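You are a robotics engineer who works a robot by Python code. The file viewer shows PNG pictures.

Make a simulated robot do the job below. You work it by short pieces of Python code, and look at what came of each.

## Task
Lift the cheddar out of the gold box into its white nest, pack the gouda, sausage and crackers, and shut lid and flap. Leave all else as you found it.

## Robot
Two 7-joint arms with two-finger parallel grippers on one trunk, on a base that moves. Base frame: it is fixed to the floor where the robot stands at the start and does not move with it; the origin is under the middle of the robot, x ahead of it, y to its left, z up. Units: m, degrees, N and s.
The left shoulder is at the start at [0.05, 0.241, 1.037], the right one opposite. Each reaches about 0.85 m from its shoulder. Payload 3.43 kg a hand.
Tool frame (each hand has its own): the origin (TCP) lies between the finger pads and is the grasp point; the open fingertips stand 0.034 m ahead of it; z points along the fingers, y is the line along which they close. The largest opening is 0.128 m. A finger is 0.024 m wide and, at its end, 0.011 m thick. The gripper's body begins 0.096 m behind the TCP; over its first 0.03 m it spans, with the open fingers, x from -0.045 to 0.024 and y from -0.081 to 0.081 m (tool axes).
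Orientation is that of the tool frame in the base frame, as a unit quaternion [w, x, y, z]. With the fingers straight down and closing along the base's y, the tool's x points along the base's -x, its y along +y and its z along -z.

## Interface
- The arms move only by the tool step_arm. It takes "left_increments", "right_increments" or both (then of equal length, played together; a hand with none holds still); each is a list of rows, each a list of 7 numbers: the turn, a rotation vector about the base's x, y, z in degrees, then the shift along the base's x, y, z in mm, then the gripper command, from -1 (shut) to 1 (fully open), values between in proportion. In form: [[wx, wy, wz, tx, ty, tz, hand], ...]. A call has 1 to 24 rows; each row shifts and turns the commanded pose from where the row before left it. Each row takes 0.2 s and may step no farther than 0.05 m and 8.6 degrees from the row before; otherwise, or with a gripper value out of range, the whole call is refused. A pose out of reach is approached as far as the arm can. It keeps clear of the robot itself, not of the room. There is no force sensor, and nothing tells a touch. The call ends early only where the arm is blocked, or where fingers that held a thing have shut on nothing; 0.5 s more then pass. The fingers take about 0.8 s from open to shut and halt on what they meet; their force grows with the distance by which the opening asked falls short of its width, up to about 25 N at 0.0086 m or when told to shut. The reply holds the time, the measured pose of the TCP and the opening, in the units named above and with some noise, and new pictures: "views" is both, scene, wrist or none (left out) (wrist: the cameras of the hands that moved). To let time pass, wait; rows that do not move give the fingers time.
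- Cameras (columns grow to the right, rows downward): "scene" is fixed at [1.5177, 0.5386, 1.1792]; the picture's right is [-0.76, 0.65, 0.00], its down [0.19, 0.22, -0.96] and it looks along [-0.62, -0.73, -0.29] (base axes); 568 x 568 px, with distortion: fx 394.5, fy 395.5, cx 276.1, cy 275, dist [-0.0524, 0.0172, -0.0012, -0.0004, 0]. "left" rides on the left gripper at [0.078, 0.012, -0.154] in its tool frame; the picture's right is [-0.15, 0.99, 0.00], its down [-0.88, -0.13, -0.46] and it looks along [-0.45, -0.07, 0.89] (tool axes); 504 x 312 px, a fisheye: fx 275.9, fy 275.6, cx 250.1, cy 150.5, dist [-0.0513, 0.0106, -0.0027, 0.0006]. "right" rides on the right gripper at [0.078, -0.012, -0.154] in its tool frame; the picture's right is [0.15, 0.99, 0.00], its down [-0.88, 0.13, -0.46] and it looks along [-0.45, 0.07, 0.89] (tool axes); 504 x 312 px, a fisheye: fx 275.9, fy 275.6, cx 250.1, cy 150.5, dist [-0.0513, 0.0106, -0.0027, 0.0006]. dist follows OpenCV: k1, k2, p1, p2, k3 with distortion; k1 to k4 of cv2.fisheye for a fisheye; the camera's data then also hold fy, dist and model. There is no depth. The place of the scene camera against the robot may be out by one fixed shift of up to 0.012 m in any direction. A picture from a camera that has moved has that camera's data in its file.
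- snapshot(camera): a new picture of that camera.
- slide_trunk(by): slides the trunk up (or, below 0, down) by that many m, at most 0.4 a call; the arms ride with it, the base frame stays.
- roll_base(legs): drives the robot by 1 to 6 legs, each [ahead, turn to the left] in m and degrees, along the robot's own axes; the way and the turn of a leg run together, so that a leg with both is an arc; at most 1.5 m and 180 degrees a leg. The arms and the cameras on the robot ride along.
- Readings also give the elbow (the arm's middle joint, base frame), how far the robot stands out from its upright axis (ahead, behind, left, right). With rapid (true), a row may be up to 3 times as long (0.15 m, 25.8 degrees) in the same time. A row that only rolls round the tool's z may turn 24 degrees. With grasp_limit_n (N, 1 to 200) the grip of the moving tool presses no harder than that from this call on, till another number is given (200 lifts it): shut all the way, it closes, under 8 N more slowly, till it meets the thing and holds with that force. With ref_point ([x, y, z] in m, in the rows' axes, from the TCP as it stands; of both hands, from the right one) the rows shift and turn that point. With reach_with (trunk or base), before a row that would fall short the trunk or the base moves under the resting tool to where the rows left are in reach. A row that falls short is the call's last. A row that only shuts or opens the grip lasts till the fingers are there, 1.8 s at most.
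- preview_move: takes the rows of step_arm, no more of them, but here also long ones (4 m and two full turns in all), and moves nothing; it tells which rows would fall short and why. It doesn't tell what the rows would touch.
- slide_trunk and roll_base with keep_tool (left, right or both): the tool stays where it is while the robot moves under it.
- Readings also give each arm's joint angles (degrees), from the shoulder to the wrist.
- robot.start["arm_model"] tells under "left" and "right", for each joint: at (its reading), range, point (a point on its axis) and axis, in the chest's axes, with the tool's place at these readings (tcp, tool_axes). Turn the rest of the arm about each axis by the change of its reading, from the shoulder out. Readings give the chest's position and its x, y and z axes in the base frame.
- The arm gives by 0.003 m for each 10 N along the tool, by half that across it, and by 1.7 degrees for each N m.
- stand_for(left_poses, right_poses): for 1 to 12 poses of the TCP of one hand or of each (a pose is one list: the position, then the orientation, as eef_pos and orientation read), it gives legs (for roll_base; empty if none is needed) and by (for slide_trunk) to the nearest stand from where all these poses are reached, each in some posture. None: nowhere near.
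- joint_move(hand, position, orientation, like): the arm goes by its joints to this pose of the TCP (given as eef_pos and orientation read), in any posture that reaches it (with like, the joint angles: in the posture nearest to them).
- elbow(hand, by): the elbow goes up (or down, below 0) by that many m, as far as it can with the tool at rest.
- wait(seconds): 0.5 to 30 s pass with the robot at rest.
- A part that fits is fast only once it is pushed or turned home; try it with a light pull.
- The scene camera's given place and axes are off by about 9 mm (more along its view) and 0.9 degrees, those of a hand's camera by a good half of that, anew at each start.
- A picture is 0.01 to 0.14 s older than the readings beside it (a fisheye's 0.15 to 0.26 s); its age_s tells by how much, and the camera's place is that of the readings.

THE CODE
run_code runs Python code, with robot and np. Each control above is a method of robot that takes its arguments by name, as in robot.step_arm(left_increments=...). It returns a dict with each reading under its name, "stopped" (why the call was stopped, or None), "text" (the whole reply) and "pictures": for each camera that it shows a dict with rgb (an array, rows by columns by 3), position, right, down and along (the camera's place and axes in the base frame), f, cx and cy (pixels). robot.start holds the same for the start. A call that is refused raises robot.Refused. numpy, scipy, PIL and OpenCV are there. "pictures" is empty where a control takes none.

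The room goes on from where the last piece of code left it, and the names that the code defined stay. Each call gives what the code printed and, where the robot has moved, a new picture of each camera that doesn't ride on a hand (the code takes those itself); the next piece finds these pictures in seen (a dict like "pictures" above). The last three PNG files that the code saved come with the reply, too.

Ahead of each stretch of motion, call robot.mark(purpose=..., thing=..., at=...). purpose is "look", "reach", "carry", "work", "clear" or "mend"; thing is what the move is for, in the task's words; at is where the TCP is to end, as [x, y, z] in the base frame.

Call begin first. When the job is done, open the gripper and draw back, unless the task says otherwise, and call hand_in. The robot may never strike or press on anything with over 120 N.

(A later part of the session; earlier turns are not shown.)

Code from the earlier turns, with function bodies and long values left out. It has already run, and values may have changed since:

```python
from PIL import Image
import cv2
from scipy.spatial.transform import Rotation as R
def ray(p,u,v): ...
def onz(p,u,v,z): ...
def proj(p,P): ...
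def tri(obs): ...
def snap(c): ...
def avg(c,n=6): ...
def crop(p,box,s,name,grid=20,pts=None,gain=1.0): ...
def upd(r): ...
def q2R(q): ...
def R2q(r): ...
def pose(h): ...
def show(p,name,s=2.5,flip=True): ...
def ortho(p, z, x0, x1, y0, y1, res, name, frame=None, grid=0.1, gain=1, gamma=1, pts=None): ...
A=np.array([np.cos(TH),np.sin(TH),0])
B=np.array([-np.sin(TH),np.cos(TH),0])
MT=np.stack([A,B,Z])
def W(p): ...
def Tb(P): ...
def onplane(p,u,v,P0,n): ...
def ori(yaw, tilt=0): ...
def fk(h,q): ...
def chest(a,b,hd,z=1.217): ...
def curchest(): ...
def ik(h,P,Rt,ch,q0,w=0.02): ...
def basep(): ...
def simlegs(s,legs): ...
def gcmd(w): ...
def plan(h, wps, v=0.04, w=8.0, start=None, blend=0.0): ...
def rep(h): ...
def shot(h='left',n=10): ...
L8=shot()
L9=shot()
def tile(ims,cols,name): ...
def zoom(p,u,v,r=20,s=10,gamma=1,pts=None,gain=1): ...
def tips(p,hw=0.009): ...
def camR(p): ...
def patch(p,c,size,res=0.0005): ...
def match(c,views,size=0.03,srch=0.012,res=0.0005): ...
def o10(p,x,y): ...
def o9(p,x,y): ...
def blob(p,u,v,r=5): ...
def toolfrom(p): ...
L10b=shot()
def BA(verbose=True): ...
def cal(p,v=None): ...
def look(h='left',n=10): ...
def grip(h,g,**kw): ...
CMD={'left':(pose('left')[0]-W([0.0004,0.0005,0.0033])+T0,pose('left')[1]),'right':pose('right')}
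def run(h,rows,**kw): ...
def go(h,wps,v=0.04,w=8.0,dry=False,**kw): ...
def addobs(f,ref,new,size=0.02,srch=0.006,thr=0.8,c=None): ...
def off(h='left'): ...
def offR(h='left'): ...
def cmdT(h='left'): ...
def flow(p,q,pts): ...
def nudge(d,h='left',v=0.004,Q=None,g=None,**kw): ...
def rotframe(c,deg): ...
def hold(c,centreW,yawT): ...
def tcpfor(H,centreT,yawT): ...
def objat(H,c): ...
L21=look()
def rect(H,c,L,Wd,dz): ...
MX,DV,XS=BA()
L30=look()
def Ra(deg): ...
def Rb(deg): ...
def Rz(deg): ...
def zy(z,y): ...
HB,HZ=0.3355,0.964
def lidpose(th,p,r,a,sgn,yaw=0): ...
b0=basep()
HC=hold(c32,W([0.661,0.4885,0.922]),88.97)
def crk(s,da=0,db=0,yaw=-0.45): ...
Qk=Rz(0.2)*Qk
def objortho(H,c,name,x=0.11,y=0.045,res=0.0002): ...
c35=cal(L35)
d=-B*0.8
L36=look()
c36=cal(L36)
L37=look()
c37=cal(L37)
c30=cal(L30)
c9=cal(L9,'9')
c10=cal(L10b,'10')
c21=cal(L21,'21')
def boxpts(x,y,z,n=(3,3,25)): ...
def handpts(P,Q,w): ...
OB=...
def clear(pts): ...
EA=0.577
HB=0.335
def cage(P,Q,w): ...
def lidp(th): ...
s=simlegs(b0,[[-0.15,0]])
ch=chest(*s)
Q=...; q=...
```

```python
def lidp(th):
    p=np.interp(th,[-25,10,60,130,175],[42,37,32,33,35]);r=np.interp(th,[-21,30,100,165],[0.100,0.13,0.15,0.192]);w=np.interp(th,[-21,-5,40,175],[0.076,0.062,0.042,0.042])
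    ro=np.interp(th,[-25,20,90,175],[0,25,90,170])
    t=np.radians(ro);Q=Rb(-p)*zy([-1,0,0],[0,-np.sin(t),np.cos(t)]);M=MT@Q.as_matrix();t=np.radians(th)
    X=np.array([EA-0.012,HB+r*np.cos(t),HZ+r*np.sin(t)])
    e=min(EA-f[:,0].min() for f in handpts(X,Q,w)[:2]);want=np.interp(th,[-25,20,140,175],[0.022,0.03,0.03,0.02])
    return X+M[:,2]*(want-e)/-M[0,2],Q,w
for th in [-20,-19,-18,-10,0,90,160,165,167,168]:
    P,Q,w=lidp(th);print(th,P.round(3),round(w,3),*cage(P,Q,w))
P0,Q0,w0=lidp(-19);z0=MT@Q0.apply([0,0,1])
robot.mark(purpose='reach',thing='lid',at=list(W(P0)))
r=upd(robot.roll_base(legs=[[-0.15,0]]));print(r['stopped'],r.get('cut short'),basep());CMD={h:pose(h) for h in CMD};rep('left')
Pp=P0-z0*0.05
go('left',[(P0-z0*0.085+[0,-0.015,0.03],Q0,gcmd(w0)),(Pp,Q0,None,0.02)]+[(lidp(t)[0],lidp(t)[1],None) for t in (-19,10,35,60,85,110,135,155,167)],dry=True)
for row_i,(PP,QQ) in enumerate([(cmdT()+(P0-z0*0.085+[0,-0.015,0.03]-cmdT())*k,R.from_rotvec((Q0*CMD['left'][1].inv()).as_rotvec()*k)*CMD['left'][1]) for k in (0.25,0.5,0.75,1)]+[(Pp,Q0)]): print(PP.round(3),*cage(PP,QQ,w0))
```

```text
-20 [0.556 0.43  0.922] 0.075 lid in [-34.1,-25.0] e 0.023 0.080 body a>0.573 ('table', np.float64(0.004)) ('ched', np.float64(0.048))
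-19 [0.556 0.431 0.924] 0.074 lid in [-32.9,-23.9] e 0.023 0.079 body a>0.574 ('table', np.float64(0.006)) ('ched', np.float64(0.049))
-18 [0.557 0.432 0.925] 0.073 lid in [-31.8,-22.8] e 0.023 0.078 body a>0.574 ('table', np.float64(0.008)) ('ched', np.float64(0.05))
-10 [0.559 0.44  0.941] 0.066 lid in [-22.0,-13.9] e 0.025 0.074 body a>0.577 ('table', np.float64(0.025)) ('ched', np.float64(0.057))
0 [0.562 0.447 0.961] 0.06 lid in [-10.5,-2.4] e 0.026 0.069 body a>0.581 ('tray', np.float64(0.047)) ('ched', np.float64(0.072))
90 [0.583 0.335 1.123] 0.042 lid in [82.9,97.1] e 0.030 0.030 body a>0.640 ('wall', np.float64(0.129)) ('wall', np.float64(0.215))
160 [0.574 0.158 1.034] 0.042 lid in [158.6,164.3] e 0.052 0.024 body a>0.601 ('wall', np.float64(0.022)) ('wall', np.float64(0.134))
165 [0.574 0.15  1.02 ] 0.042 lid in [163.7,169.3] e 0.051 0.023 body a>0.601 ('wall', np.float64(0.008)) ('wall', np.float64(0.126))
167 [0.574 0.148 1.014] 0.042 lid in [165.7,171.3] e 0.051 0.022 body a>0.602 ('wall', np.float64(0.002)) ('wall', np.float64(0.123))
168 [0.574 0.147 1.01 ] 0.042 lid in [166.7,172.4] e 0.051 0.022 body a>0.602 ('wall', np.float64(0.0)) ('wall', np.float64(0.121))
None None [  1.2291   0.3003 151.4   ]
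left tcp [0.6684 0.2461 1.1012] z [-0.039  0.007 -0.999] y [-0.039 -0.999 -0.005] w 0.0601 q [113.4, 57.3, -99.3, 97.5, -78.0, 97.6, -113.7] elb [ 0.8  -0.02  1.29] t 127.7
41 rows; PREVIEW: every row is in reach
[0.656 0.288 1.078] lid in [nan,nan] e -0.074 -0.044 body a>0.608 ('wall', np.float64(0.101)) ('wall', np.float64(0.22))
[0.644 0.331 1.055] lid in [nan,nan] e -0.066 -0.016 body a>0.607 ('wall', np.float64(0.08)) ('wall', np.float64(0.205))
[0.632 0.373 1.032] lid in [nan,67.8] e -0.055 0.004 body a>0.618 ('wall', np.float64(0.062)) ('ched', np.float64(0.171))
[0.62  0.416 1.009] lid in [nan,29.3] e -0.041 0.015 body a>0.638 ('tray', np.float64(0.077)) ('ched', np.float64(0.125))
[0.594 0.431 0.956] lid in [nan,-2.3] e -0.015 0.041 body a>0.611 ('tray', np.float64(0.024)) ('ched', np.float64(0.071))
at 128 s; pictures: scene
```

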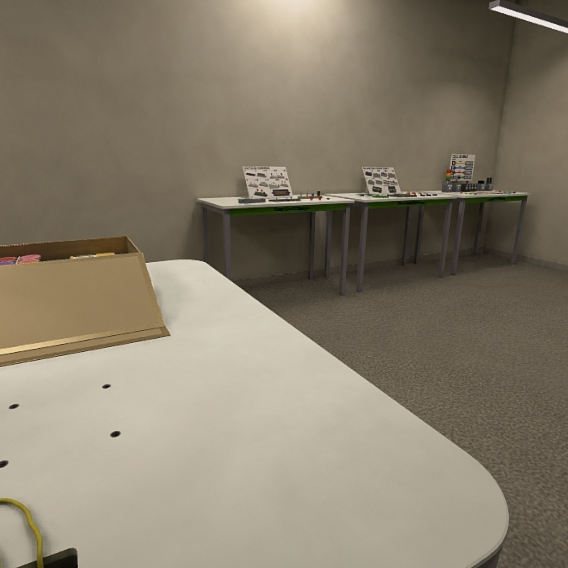

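```python
P0,Q0,w0=lidp(-18.5);z0=MT@Q0.apply([0,0,1]);Pp=P0-z0*0.05
go('left',[(P0-z0*0.085+[0,-0.015,0.03],Q0,gcmd(w0)),(Pp,Q0,None,0.02)])
L38=look();c38=cal(L38)
def lidpts(th,a=EA,rs=(0,0.05,0.1,0.15,0.2,0.237)): return [W([a,HB+r*np.cos(np.radians(th)),HZ+r*np.sin(np.radians(th))]) for r in rs]
pts=proj(c38,lidpts(-26.2)+lidpts(-26.2,0.224)+[W(XS['flapN']),W([0.574,0.335,0.858]),W([0.572,0.1,0.964])])
crop(c38,(0,0,504,240),2.5,'l.png',pts=pts)
```

```text
left tcp [0.5919 0.432  0.9562] z [-0.754 -0.006 -0.656] y [-0.655 -0.066  0.753] w 0.0743 q [99.0, 21.9, -121.7, 93.0, -132.9, 75.6, -151.1] elb [0.77 0.17 1.25] t 131.3
  meas-cmd mm [-2.3  0.7 -1.1] deg [-0.11  0.04  0.39]
left tcp [0.5922 0.4315 0.9561] z [-0.755 -0.003 -0.656] y [-0.654 -0.066  0.753] w 0.0743 q [99.0, 22.0, -121.7, 93.1, -133.0, 75.6, -151.1] elb [0.77 0.17 1.25] t 131.8
at 132 s; pictures: scene, l.png
```

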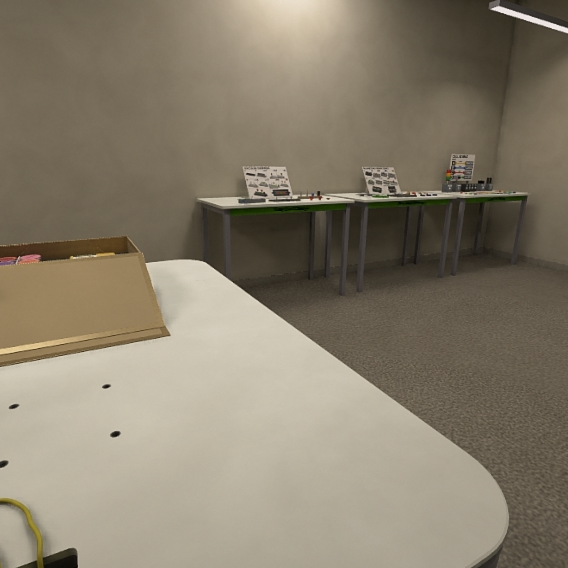

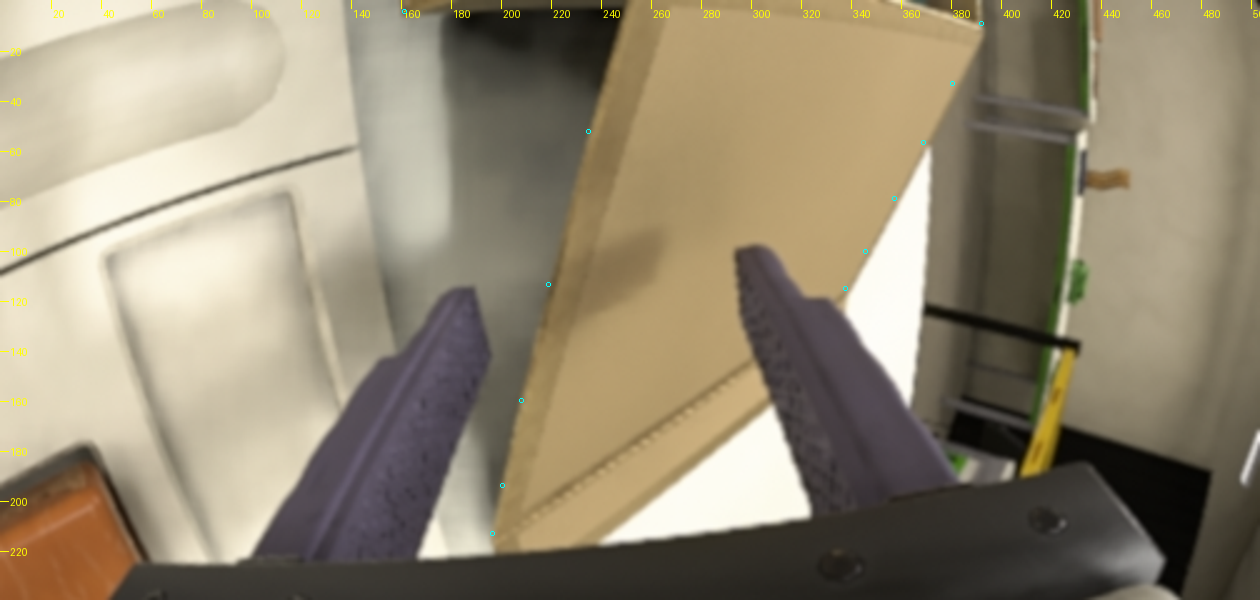

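```python
go('left',[(P0+[0.001,0,0.001],Q0,None,0.011)])
robot.mark(purpose='work',thing='lid',at=list(W(lidp(166)[0])))
def swing(ths):
    w=[]
    for t in ths:
        P,Q,wd=lidp(t);w.append((P,Q,gcmd(wd)))
    return go('left',w,w=8.5)
swing([-16,-13,-9.5,-5.5,-1,4,9,14,19,24,29])
L39=look();c39=cal(L39)
crop(c39,(0,0,504,240),2.5,'l.png',pts=proj(c39,lidpts(24)+lidpts(24,0.224)))
S=avg('scene',3);crop(S,(0,80,240,380),3.5,'s.png')
Rr=avg('right',3);crop(Rr,(304,0,504,160),5,'r.png')
```

```text
left tcp [0.556  0.4324 0.9246] z [-0.755 -0.006 -0.656] y [-0.654 -0.065  0.753] w 0.0743 q [94.7, 20.6, -123.1, 83.4, -134.7, 69.0, -153.7] elb [0.77 0.17 1.23] t 133.3
  meas-cmd mm [-1.5  1.2 -0.8] deg [-0.14  0.07  0.31]
left tcp [0.5671 0.4482 1.0293] z [-0.818  0.001 -0.576] y [-0.481 -0.552  0.682] w 0.0466 q [100.6, 22.4, -113.9, 90.4, -135.6, 80.9, -128.8] elb [0.77 0.16 1.26] t 135.9
  meas-cmd mm [-1.  -0.   0.3] deg [ 0.14 -0.06  0.01]
left tcp [0.5671 0.4484 1.0291] z [-0.819  0.002 -0.574] y [-0.48  -0.549  0.684] w 0.0467 q [100.5, 22.4, -113.9, 90.4, -135.6, 81.0, -128.9] elb [0.77 0.16 1.26] t 136.4
at 136 s; pictures: scene, l.png, s.png, r.png
```

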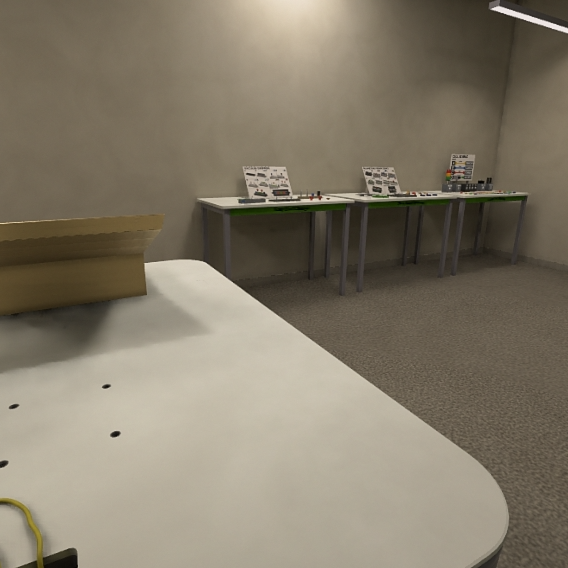

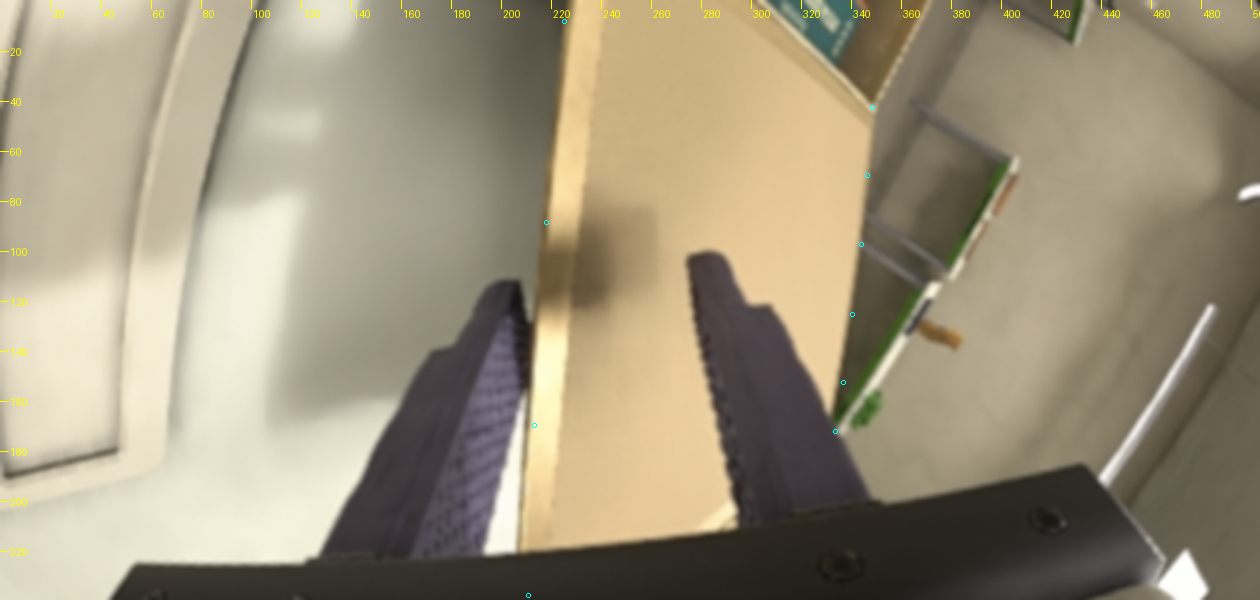

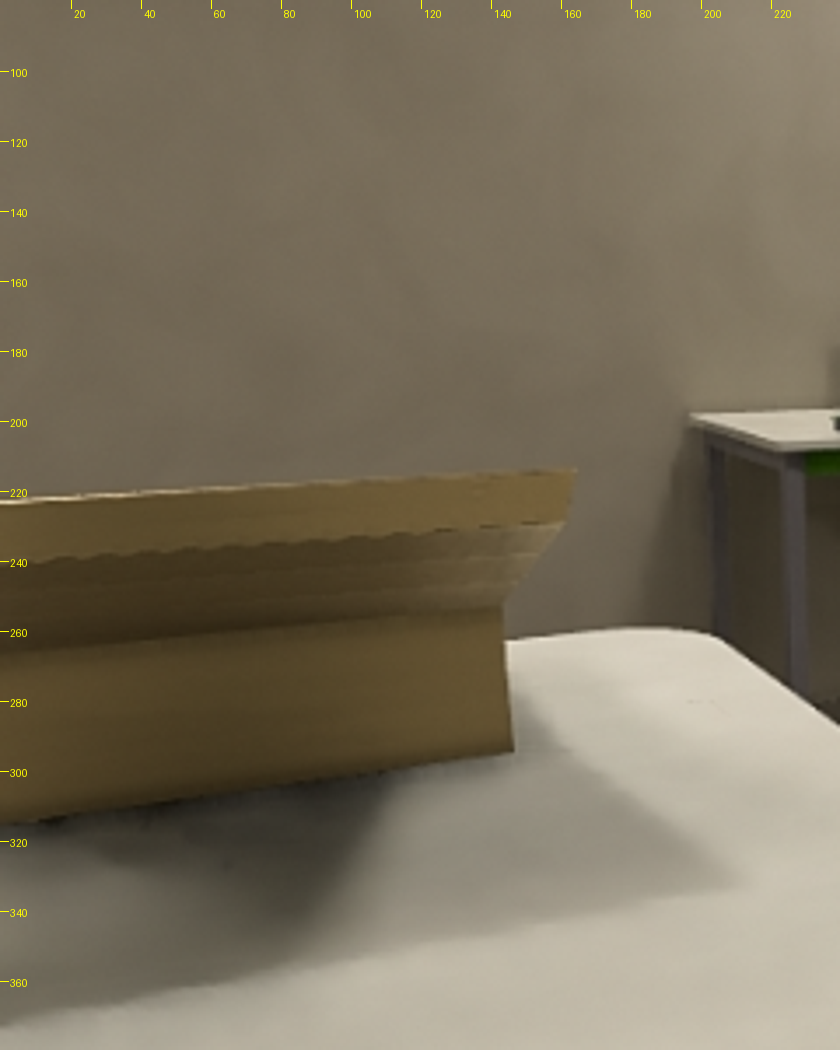

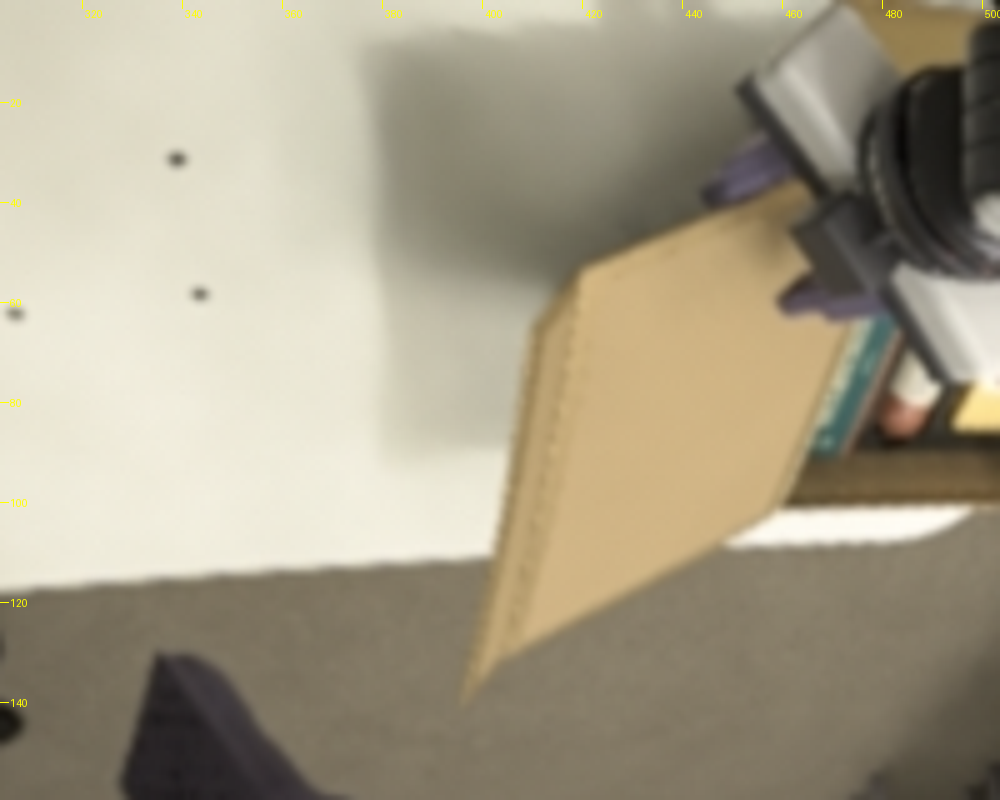

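```python
swing(list(np.linspace(34,150,22)))
L40=look();c40=cal(L40)
crop(c40,(0,0,504,240),2.5,'l.png',pts=proj(c40,lidpts(154)+lidpts(154,0.224)))
S=avg('scene',3);crop(S,(0,80,240,380),3.5,'s.png')
Rr=avg('right',3);crop(Rr,(304,0,504,200),5,'r.png')
```

```text
left tcp [0.5715 0.1778 1.0594] z [-0.833 -0.002 -0.553] y [ 0.463 -0.551 -0.694] w 0.043 q [89.4, 78.2, -94.8, 126.7, -149.8, 77.2, -37.0] elb [ 0.85 -0.11  1.21] t 141.4
  meas-cmd mm [-1.4  0.7 -1. ] deg [-0.02  0.29  0.15]
left tcp [0.5715 0.178  1.0596] z [-0.832 -0.005 -0.555] y [ 0.465 -0.551 -0.693] w 0.043 q [89.4, 78.1, -94.7, 126.7, -149.8, 77.2, -37.1] elb [ 0.85 -0.11  1.21] t 141.9
at 142 s; pictures: scene, l.png, s.png, r.png
```

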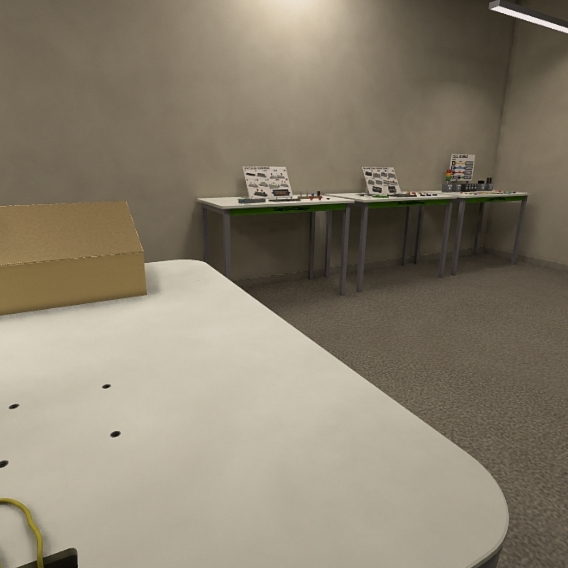

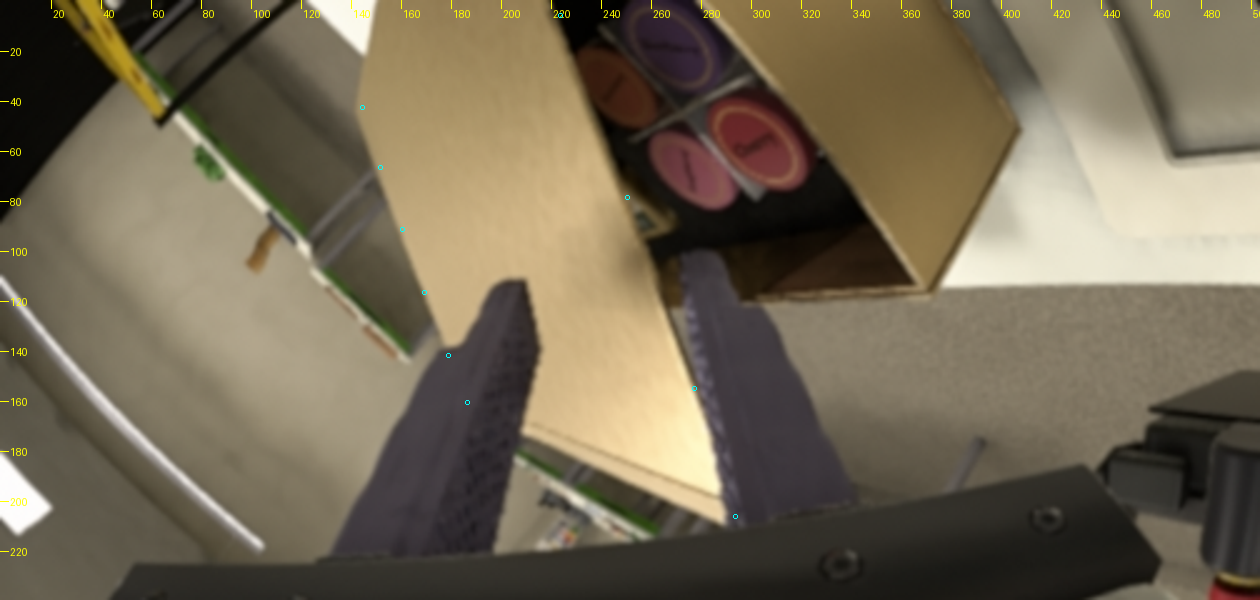

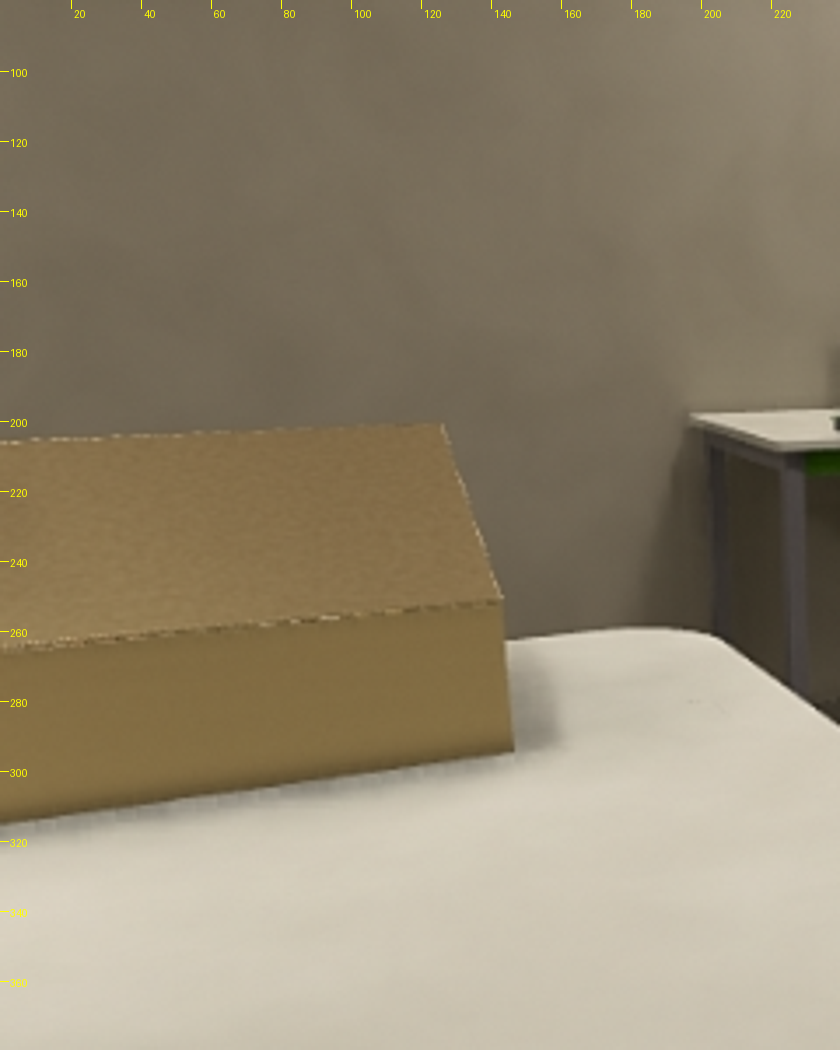

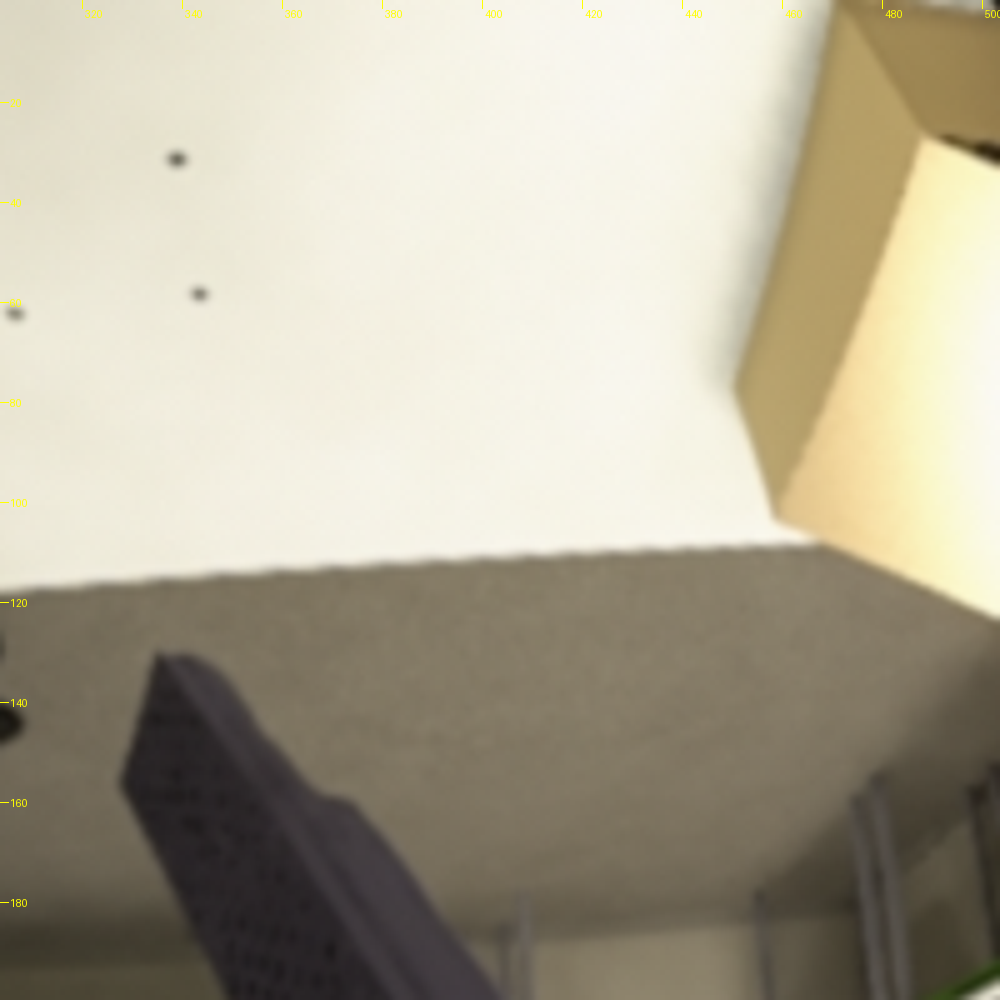

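```python
P1,Q1,w1=lidp(166);z1=MT@Q1.apply([0,0,1])
w=[(lidp(t)[0],lidp(t)[1],None) for t in (154,158,161,163.5,165,166)]+[(P1-z1*0.036,Q1,None,0.007),(P1-z1*0.055+[0,-0.01,0.004],Q1,None,0.012)]
go('left',w)
L41=look();c41=cal(L41)
crop(c41,(0,0,504,240),2.5,'l.png',pts=proj(c41,lidpts(179)+lidpts(179,0.224)))
S=avg('scene',3);crop(S,(0,190,200,330),5,'s.png')
```

```text
left tcp [0.6177 0.139  1.0509] z [-0.824 -0.001 -0.566] y [ 0.537 -0.32  -0.781] w 0.0425 q [85.0, 89.4, -92.8, 137.1, -151.7, 75.9, -21.9] elb [ 0.9  -0.15  1.22] t 145.2
  meas-cmd mm [-1.7  0.3 -1. ] deg [-0.19  0.12 -0.07]
left tcp [0.6177 0.1392 1.0509] z [-0.825 -0.001 -0.565] y [ 0.536 -0.319 -0.781] w 0.0425 q [85.0, 89.3, -92.8, 137.1, -151.7, 76.0, -21.8] elb [ 0.9  -0.15  1.22] t 145.7
at 146 s; pictures: scene, l.png, s.png
```

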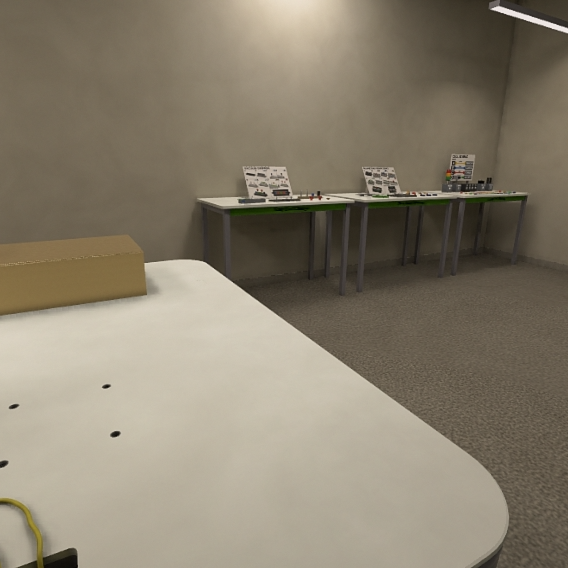

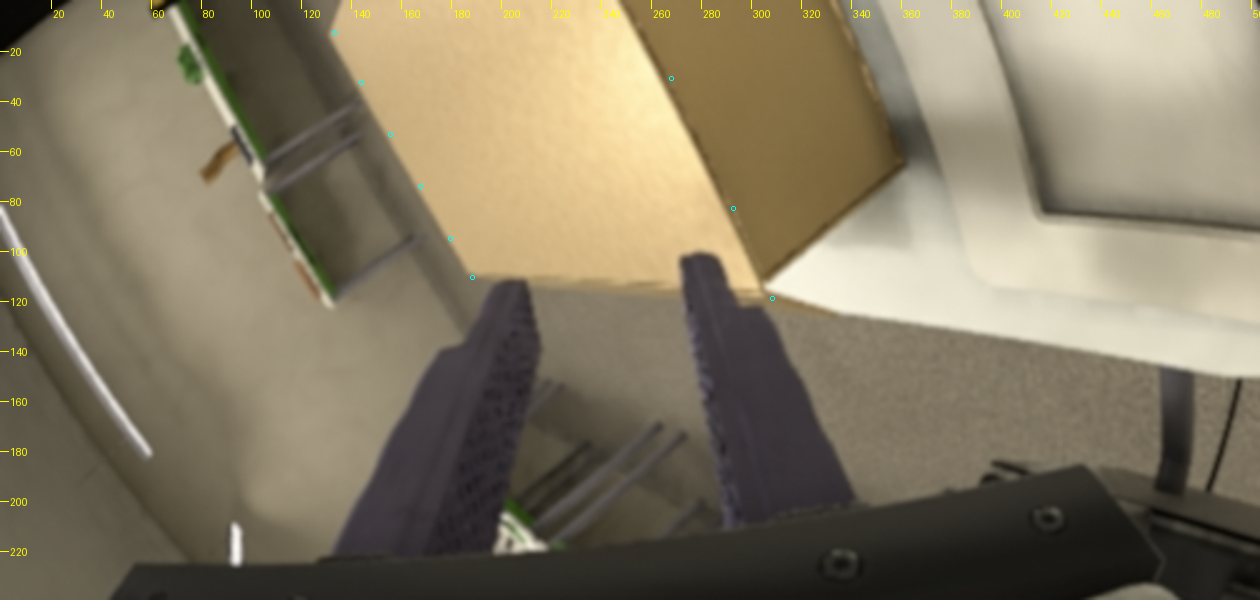

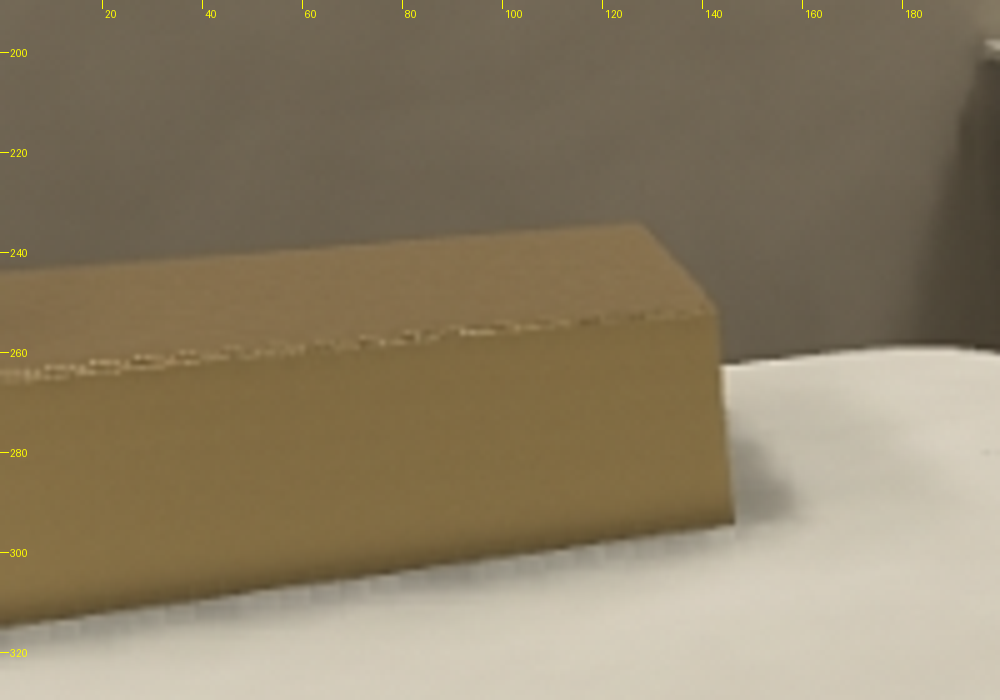

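```python
print('crease',Tb(onz(c41,305,115,0.967)),Tb(onz(c41,186,108,0.967)),'flap tip',Tb(onplane(c41,337,125.5,W([0.572,0,0]),A)),'box foot',Tb(onz(c41,361,63.5,0.857)),'rim',Tb(onz(c40,373,118,0.964)))
Qf=Ra(11)*ori(179.5,28);tipo=np.array([0,-(0.0425/2+0.011),0.035])
def flapP(a,b,z): return Tb(W([a,b,z])-Qf.apply(tipo))
print(flapP(0.42,0.045,0.932),MT@Qf.apply([0,1,0]))
robot.mark(purpose='reach',thing='flap',at=list(W(flapP(0.42,0.045,0.932))))
w=[(flapP(0.45,0.045,1.01),Qf,None),(flapP(0.425,0.04,0.97),Qf,None,0.025),(flapP(0.42,0.045,0.932),Qf,None,0.014)]
go('left',w+[(flapP(0.42,0.099,0.932),Qf,None,0.01)],dry=True)
if go('left',w) is not None:
    L42=look();c42=cal(L42)
    crop(c42,(0,0,504,240),2.5,'l.png',pts=proj(c42,[W([a,0.1005,z]) for a in (0.222,0.32,0.42,0.5) for z in (0.857,0.964)]))
```

```text
crease [0.5725 0.1011 0.967 ] [0.211 0.103 0.967] flap tip [0.572  0.0675 0.9337] box foot [0.5694 0.104  0.857 ] rim [0.5719 0.1015 0.964 ]
[0.4361 0.0073 0.9562] [-0.0087 -0.9816 -0.1908]
20 rows; PREVIEW: every row is in reach
left tcp [0.435  0.0054 0.9533] z [-0.471  0.172 -0.865] y [-0.006 -0.981 -0.192] w 0.0425 q [81.0, 73.6, -89.3, 60.0, -84.8, 51.9, -164.2] elb [ 0.84 -0.09  1.2 ] t 148.9
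  meas-cmd mm [-1.1 -1.9 -2.9] deg [0.06 0.05 0.14]
left tcp [0.4349 0.0056 0.9537] z [-0.471  0.172 -0.865] y [-0.006 -0.981 -0.192] w 0.0425 q [81.0, 73.6, -89.2, 60.0, -84.9, 52.0, -164.2] elb [ 0.84 -0.09  1.2 ] t 149.4
at 149 s; pictures: scene, l.png
```

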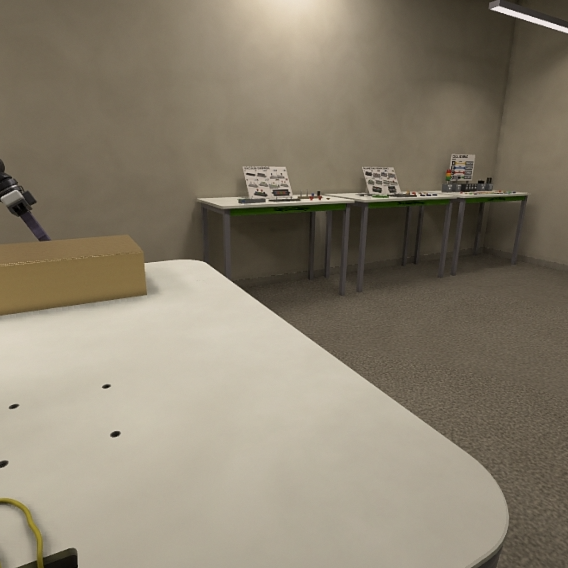

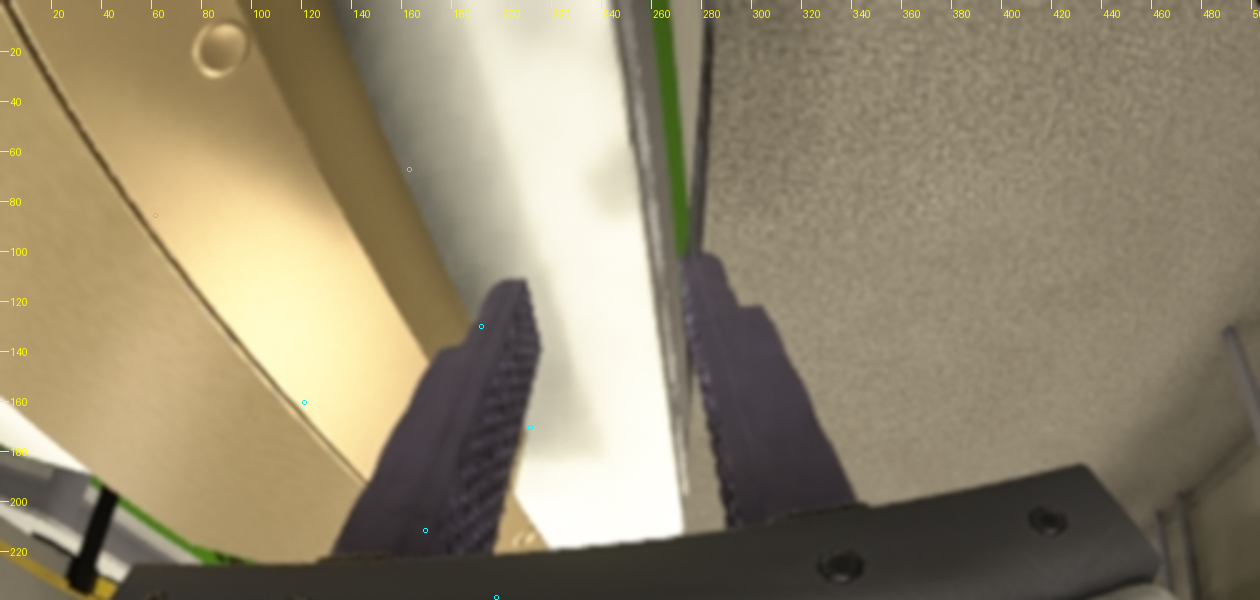

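```python
robot.mark(purpose='work',thing='flap',at=list(W(flapP(0.42,0.1,0.932))))
go('left',[(flapP(0.42,0.066,0.934),Qf,None,0.011),(flapP(0.42,0.090,0.934),Qf,None,0.006),(flapP(0.42,0.0995,0.934),Qf,None,0.0025)])
L43=look();c43=cal(L43);print(Tb(c43['tcp']+c43['Q'].apply(tipo)))
crop(c43,(0,0,504,240),2.5,'l.png',pts=proj(c43,[W([a,0.1005,z]) for a in (0.222,0.32,0.42,0.5) for z in (0.857,0.921,0.964)]))
```

```text
left tcp [0.4331 0.0611 0.9562] z [-0.472  0.17  -0.865] y [-0.004 -0.982 -0.19 ] w 0.0419 q [82.2, 70.4, -89.7, 65.0, -91.5, 52.5, -153.6] elb [ 0.83 -0.08  1.2 ] t 151.8
  meas-cmd mm [-3.  -0.7 -2. ] deg [-0.04  0.13  0.29]
left tcp [0.4332 0.0613 0.9562] z [-0.472  0.17  -0.865] y [-0.004 -0.982 -0.19 ] w 0.0419 q [82.2, 70.4, -89.7, 65.1, -91.6, 52.4, -153.5] elb [ 0.83 -0.08  1.2 ] t 152.3
[0.417  0.0982 0.9328]
at 152 s; pictures: scene, l.png
```

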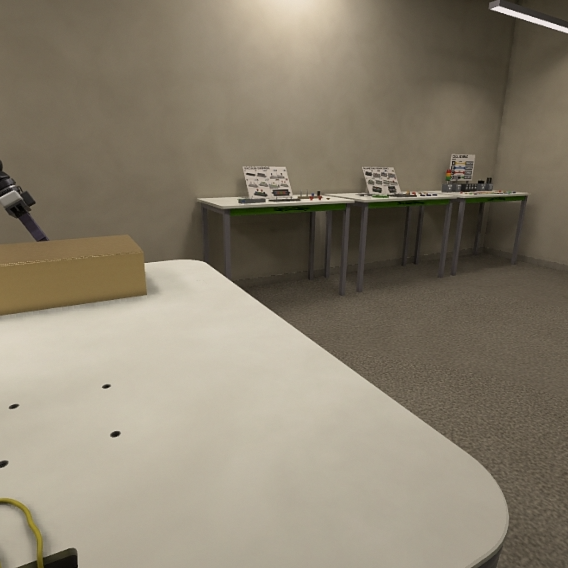

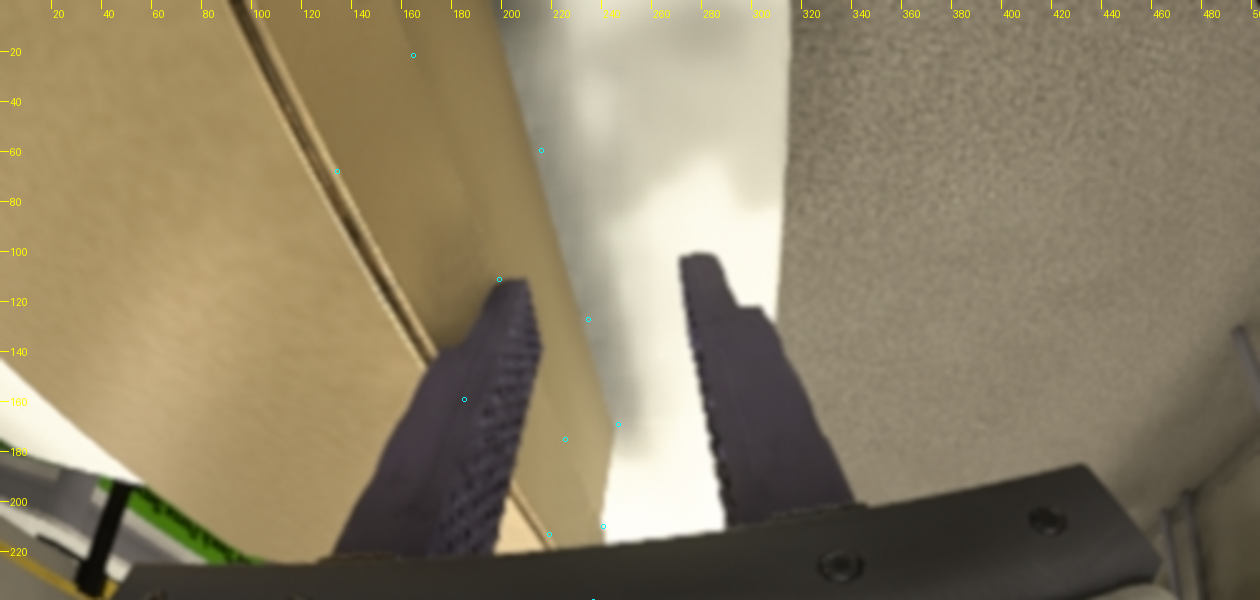

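```python
robot.mark(purpose='clear',thing='flap',at=list(W([0.62,0.10,1.13])))
go('left',[(flapP(0.425,0.075,0.937),Qf,None,0.009),(flapP(0.45,0.055,0.975),Qf,None,0.018),(flapP(0.51,0.06,1.03),Qf,None,0.028)])
L44=look();c44=cal(L44);print(Tb(c44['position']))
crop(c44,(0,0,504,240),2.5,'l.png')
crop(c44,(60,0,280,220),5,'a.png',pts=proj(c44,[W([a,0.099,z]) for a in (0.222,0.573) for z in (0.857,0.921,0.964)]))
```

```text
left tcp [0.523  0.0222 1.0527] z [-0.472  0.17  -0.865] y [-0.006 -0.982 -0.19 ] w 0.0426 q [89.6, 89.9, -82.0, 91.0, -95.1, 67.8, -147.3] elb [ 0.9  -0.14  1.22] t 154.5
  meas-cmd mm [-3.2 -0.1 -1.5] deg [-0.07  0.14  0.18]
left tcp [0.5235 0.0219 1.053 ] z [-0.471  0.172 -0.865] y [-0.006 -0.981 -0.192] w 0.0426 q [89.6, 90.0, -82.0, 90.9, -94.9, 67.9, -147.5] elb [ 0.9  -0.14  1.22] t 155.0
[ 0.6561 -0.0131  1.1498]
at 155 s; pictures: scene, l.png, a.png
```

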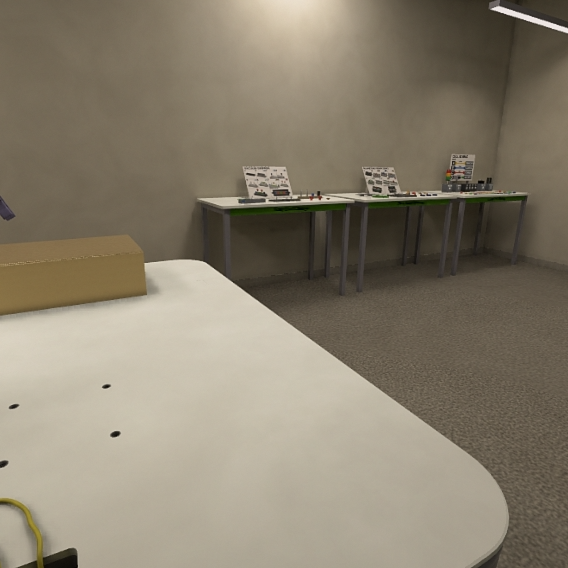

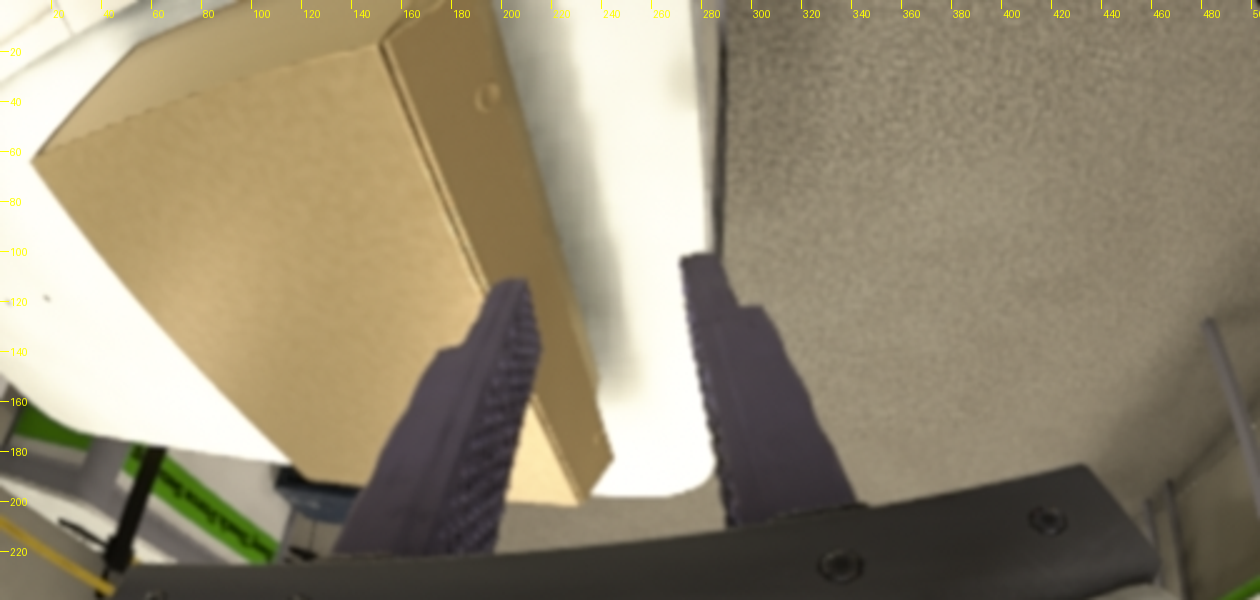

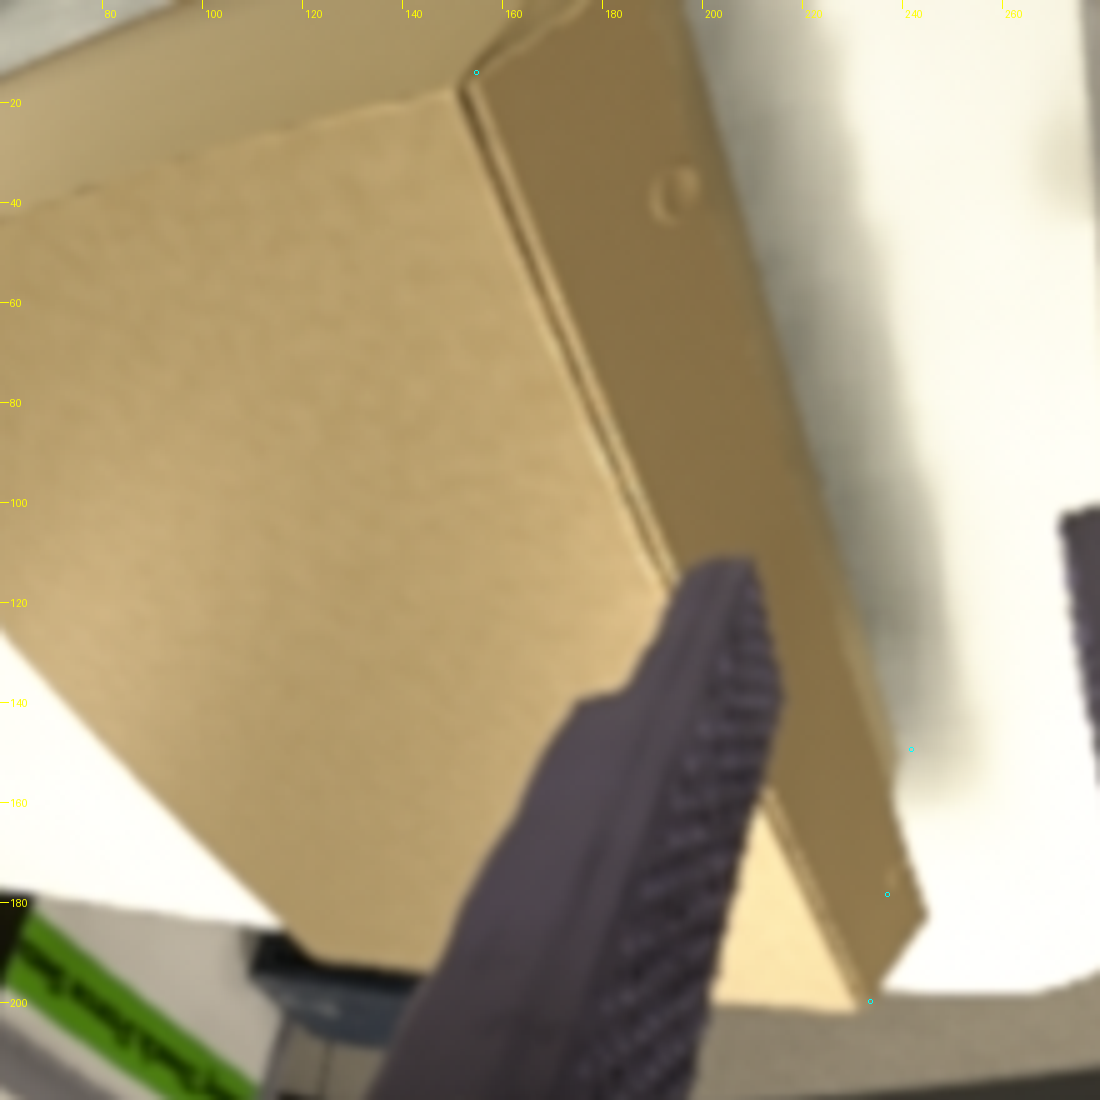

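```python
Pa=W([0.2205,0,0])
for nm,c,u,v in [('tip44',c44,245,182.3),('crease44',c44,232,201.5),('foot44',c44,239.5,151),('foot43',c43,245.3,170),('tip43',c43,240.5,212)]:
    print(nm,Tb(onplane(c,u,v,Pa,A)))
def enh(p,box,s,name):
    a=p['rgb'][box[1]:box[3],box[0]:box[2]];g=cv2.cvtColor(a,cv2.COLOR_RGB2GRAY);g=cv2.resize(g,None,fx=s,fy=s,interpolation=cv2.INTER_CUBIC)
    Image.fromarray(cv2.createCLAHE(6,(5,5)).apply(g)).save(name)
enh(c43,(80,0,270,230),5,'a.png')
tile([zoom(c43,236,195,28,12,gamma=2),zoom(c44,232,178,28,12,gamma=2)],2,'b.png')
S2=avg('scene',6);print(flow(S,S2,[[146,294],[143,251],[127,234]]))
```

```text
tip44 [0.2205 0.0836 0.9273]
crease44 [0.2205 0.1018 0.9667]
foot44 [0.2205 0.1034 0.8597]
foot43 [0.2205 0.1029 0.8572]
tip43 [0.2205 0.1012 0.9234]
[[-0.   -0.  ]
 [ 0.02 -0.  ]
 [-0.02 -0.01]]
at 155 s; pictures: a.png, b.png
```

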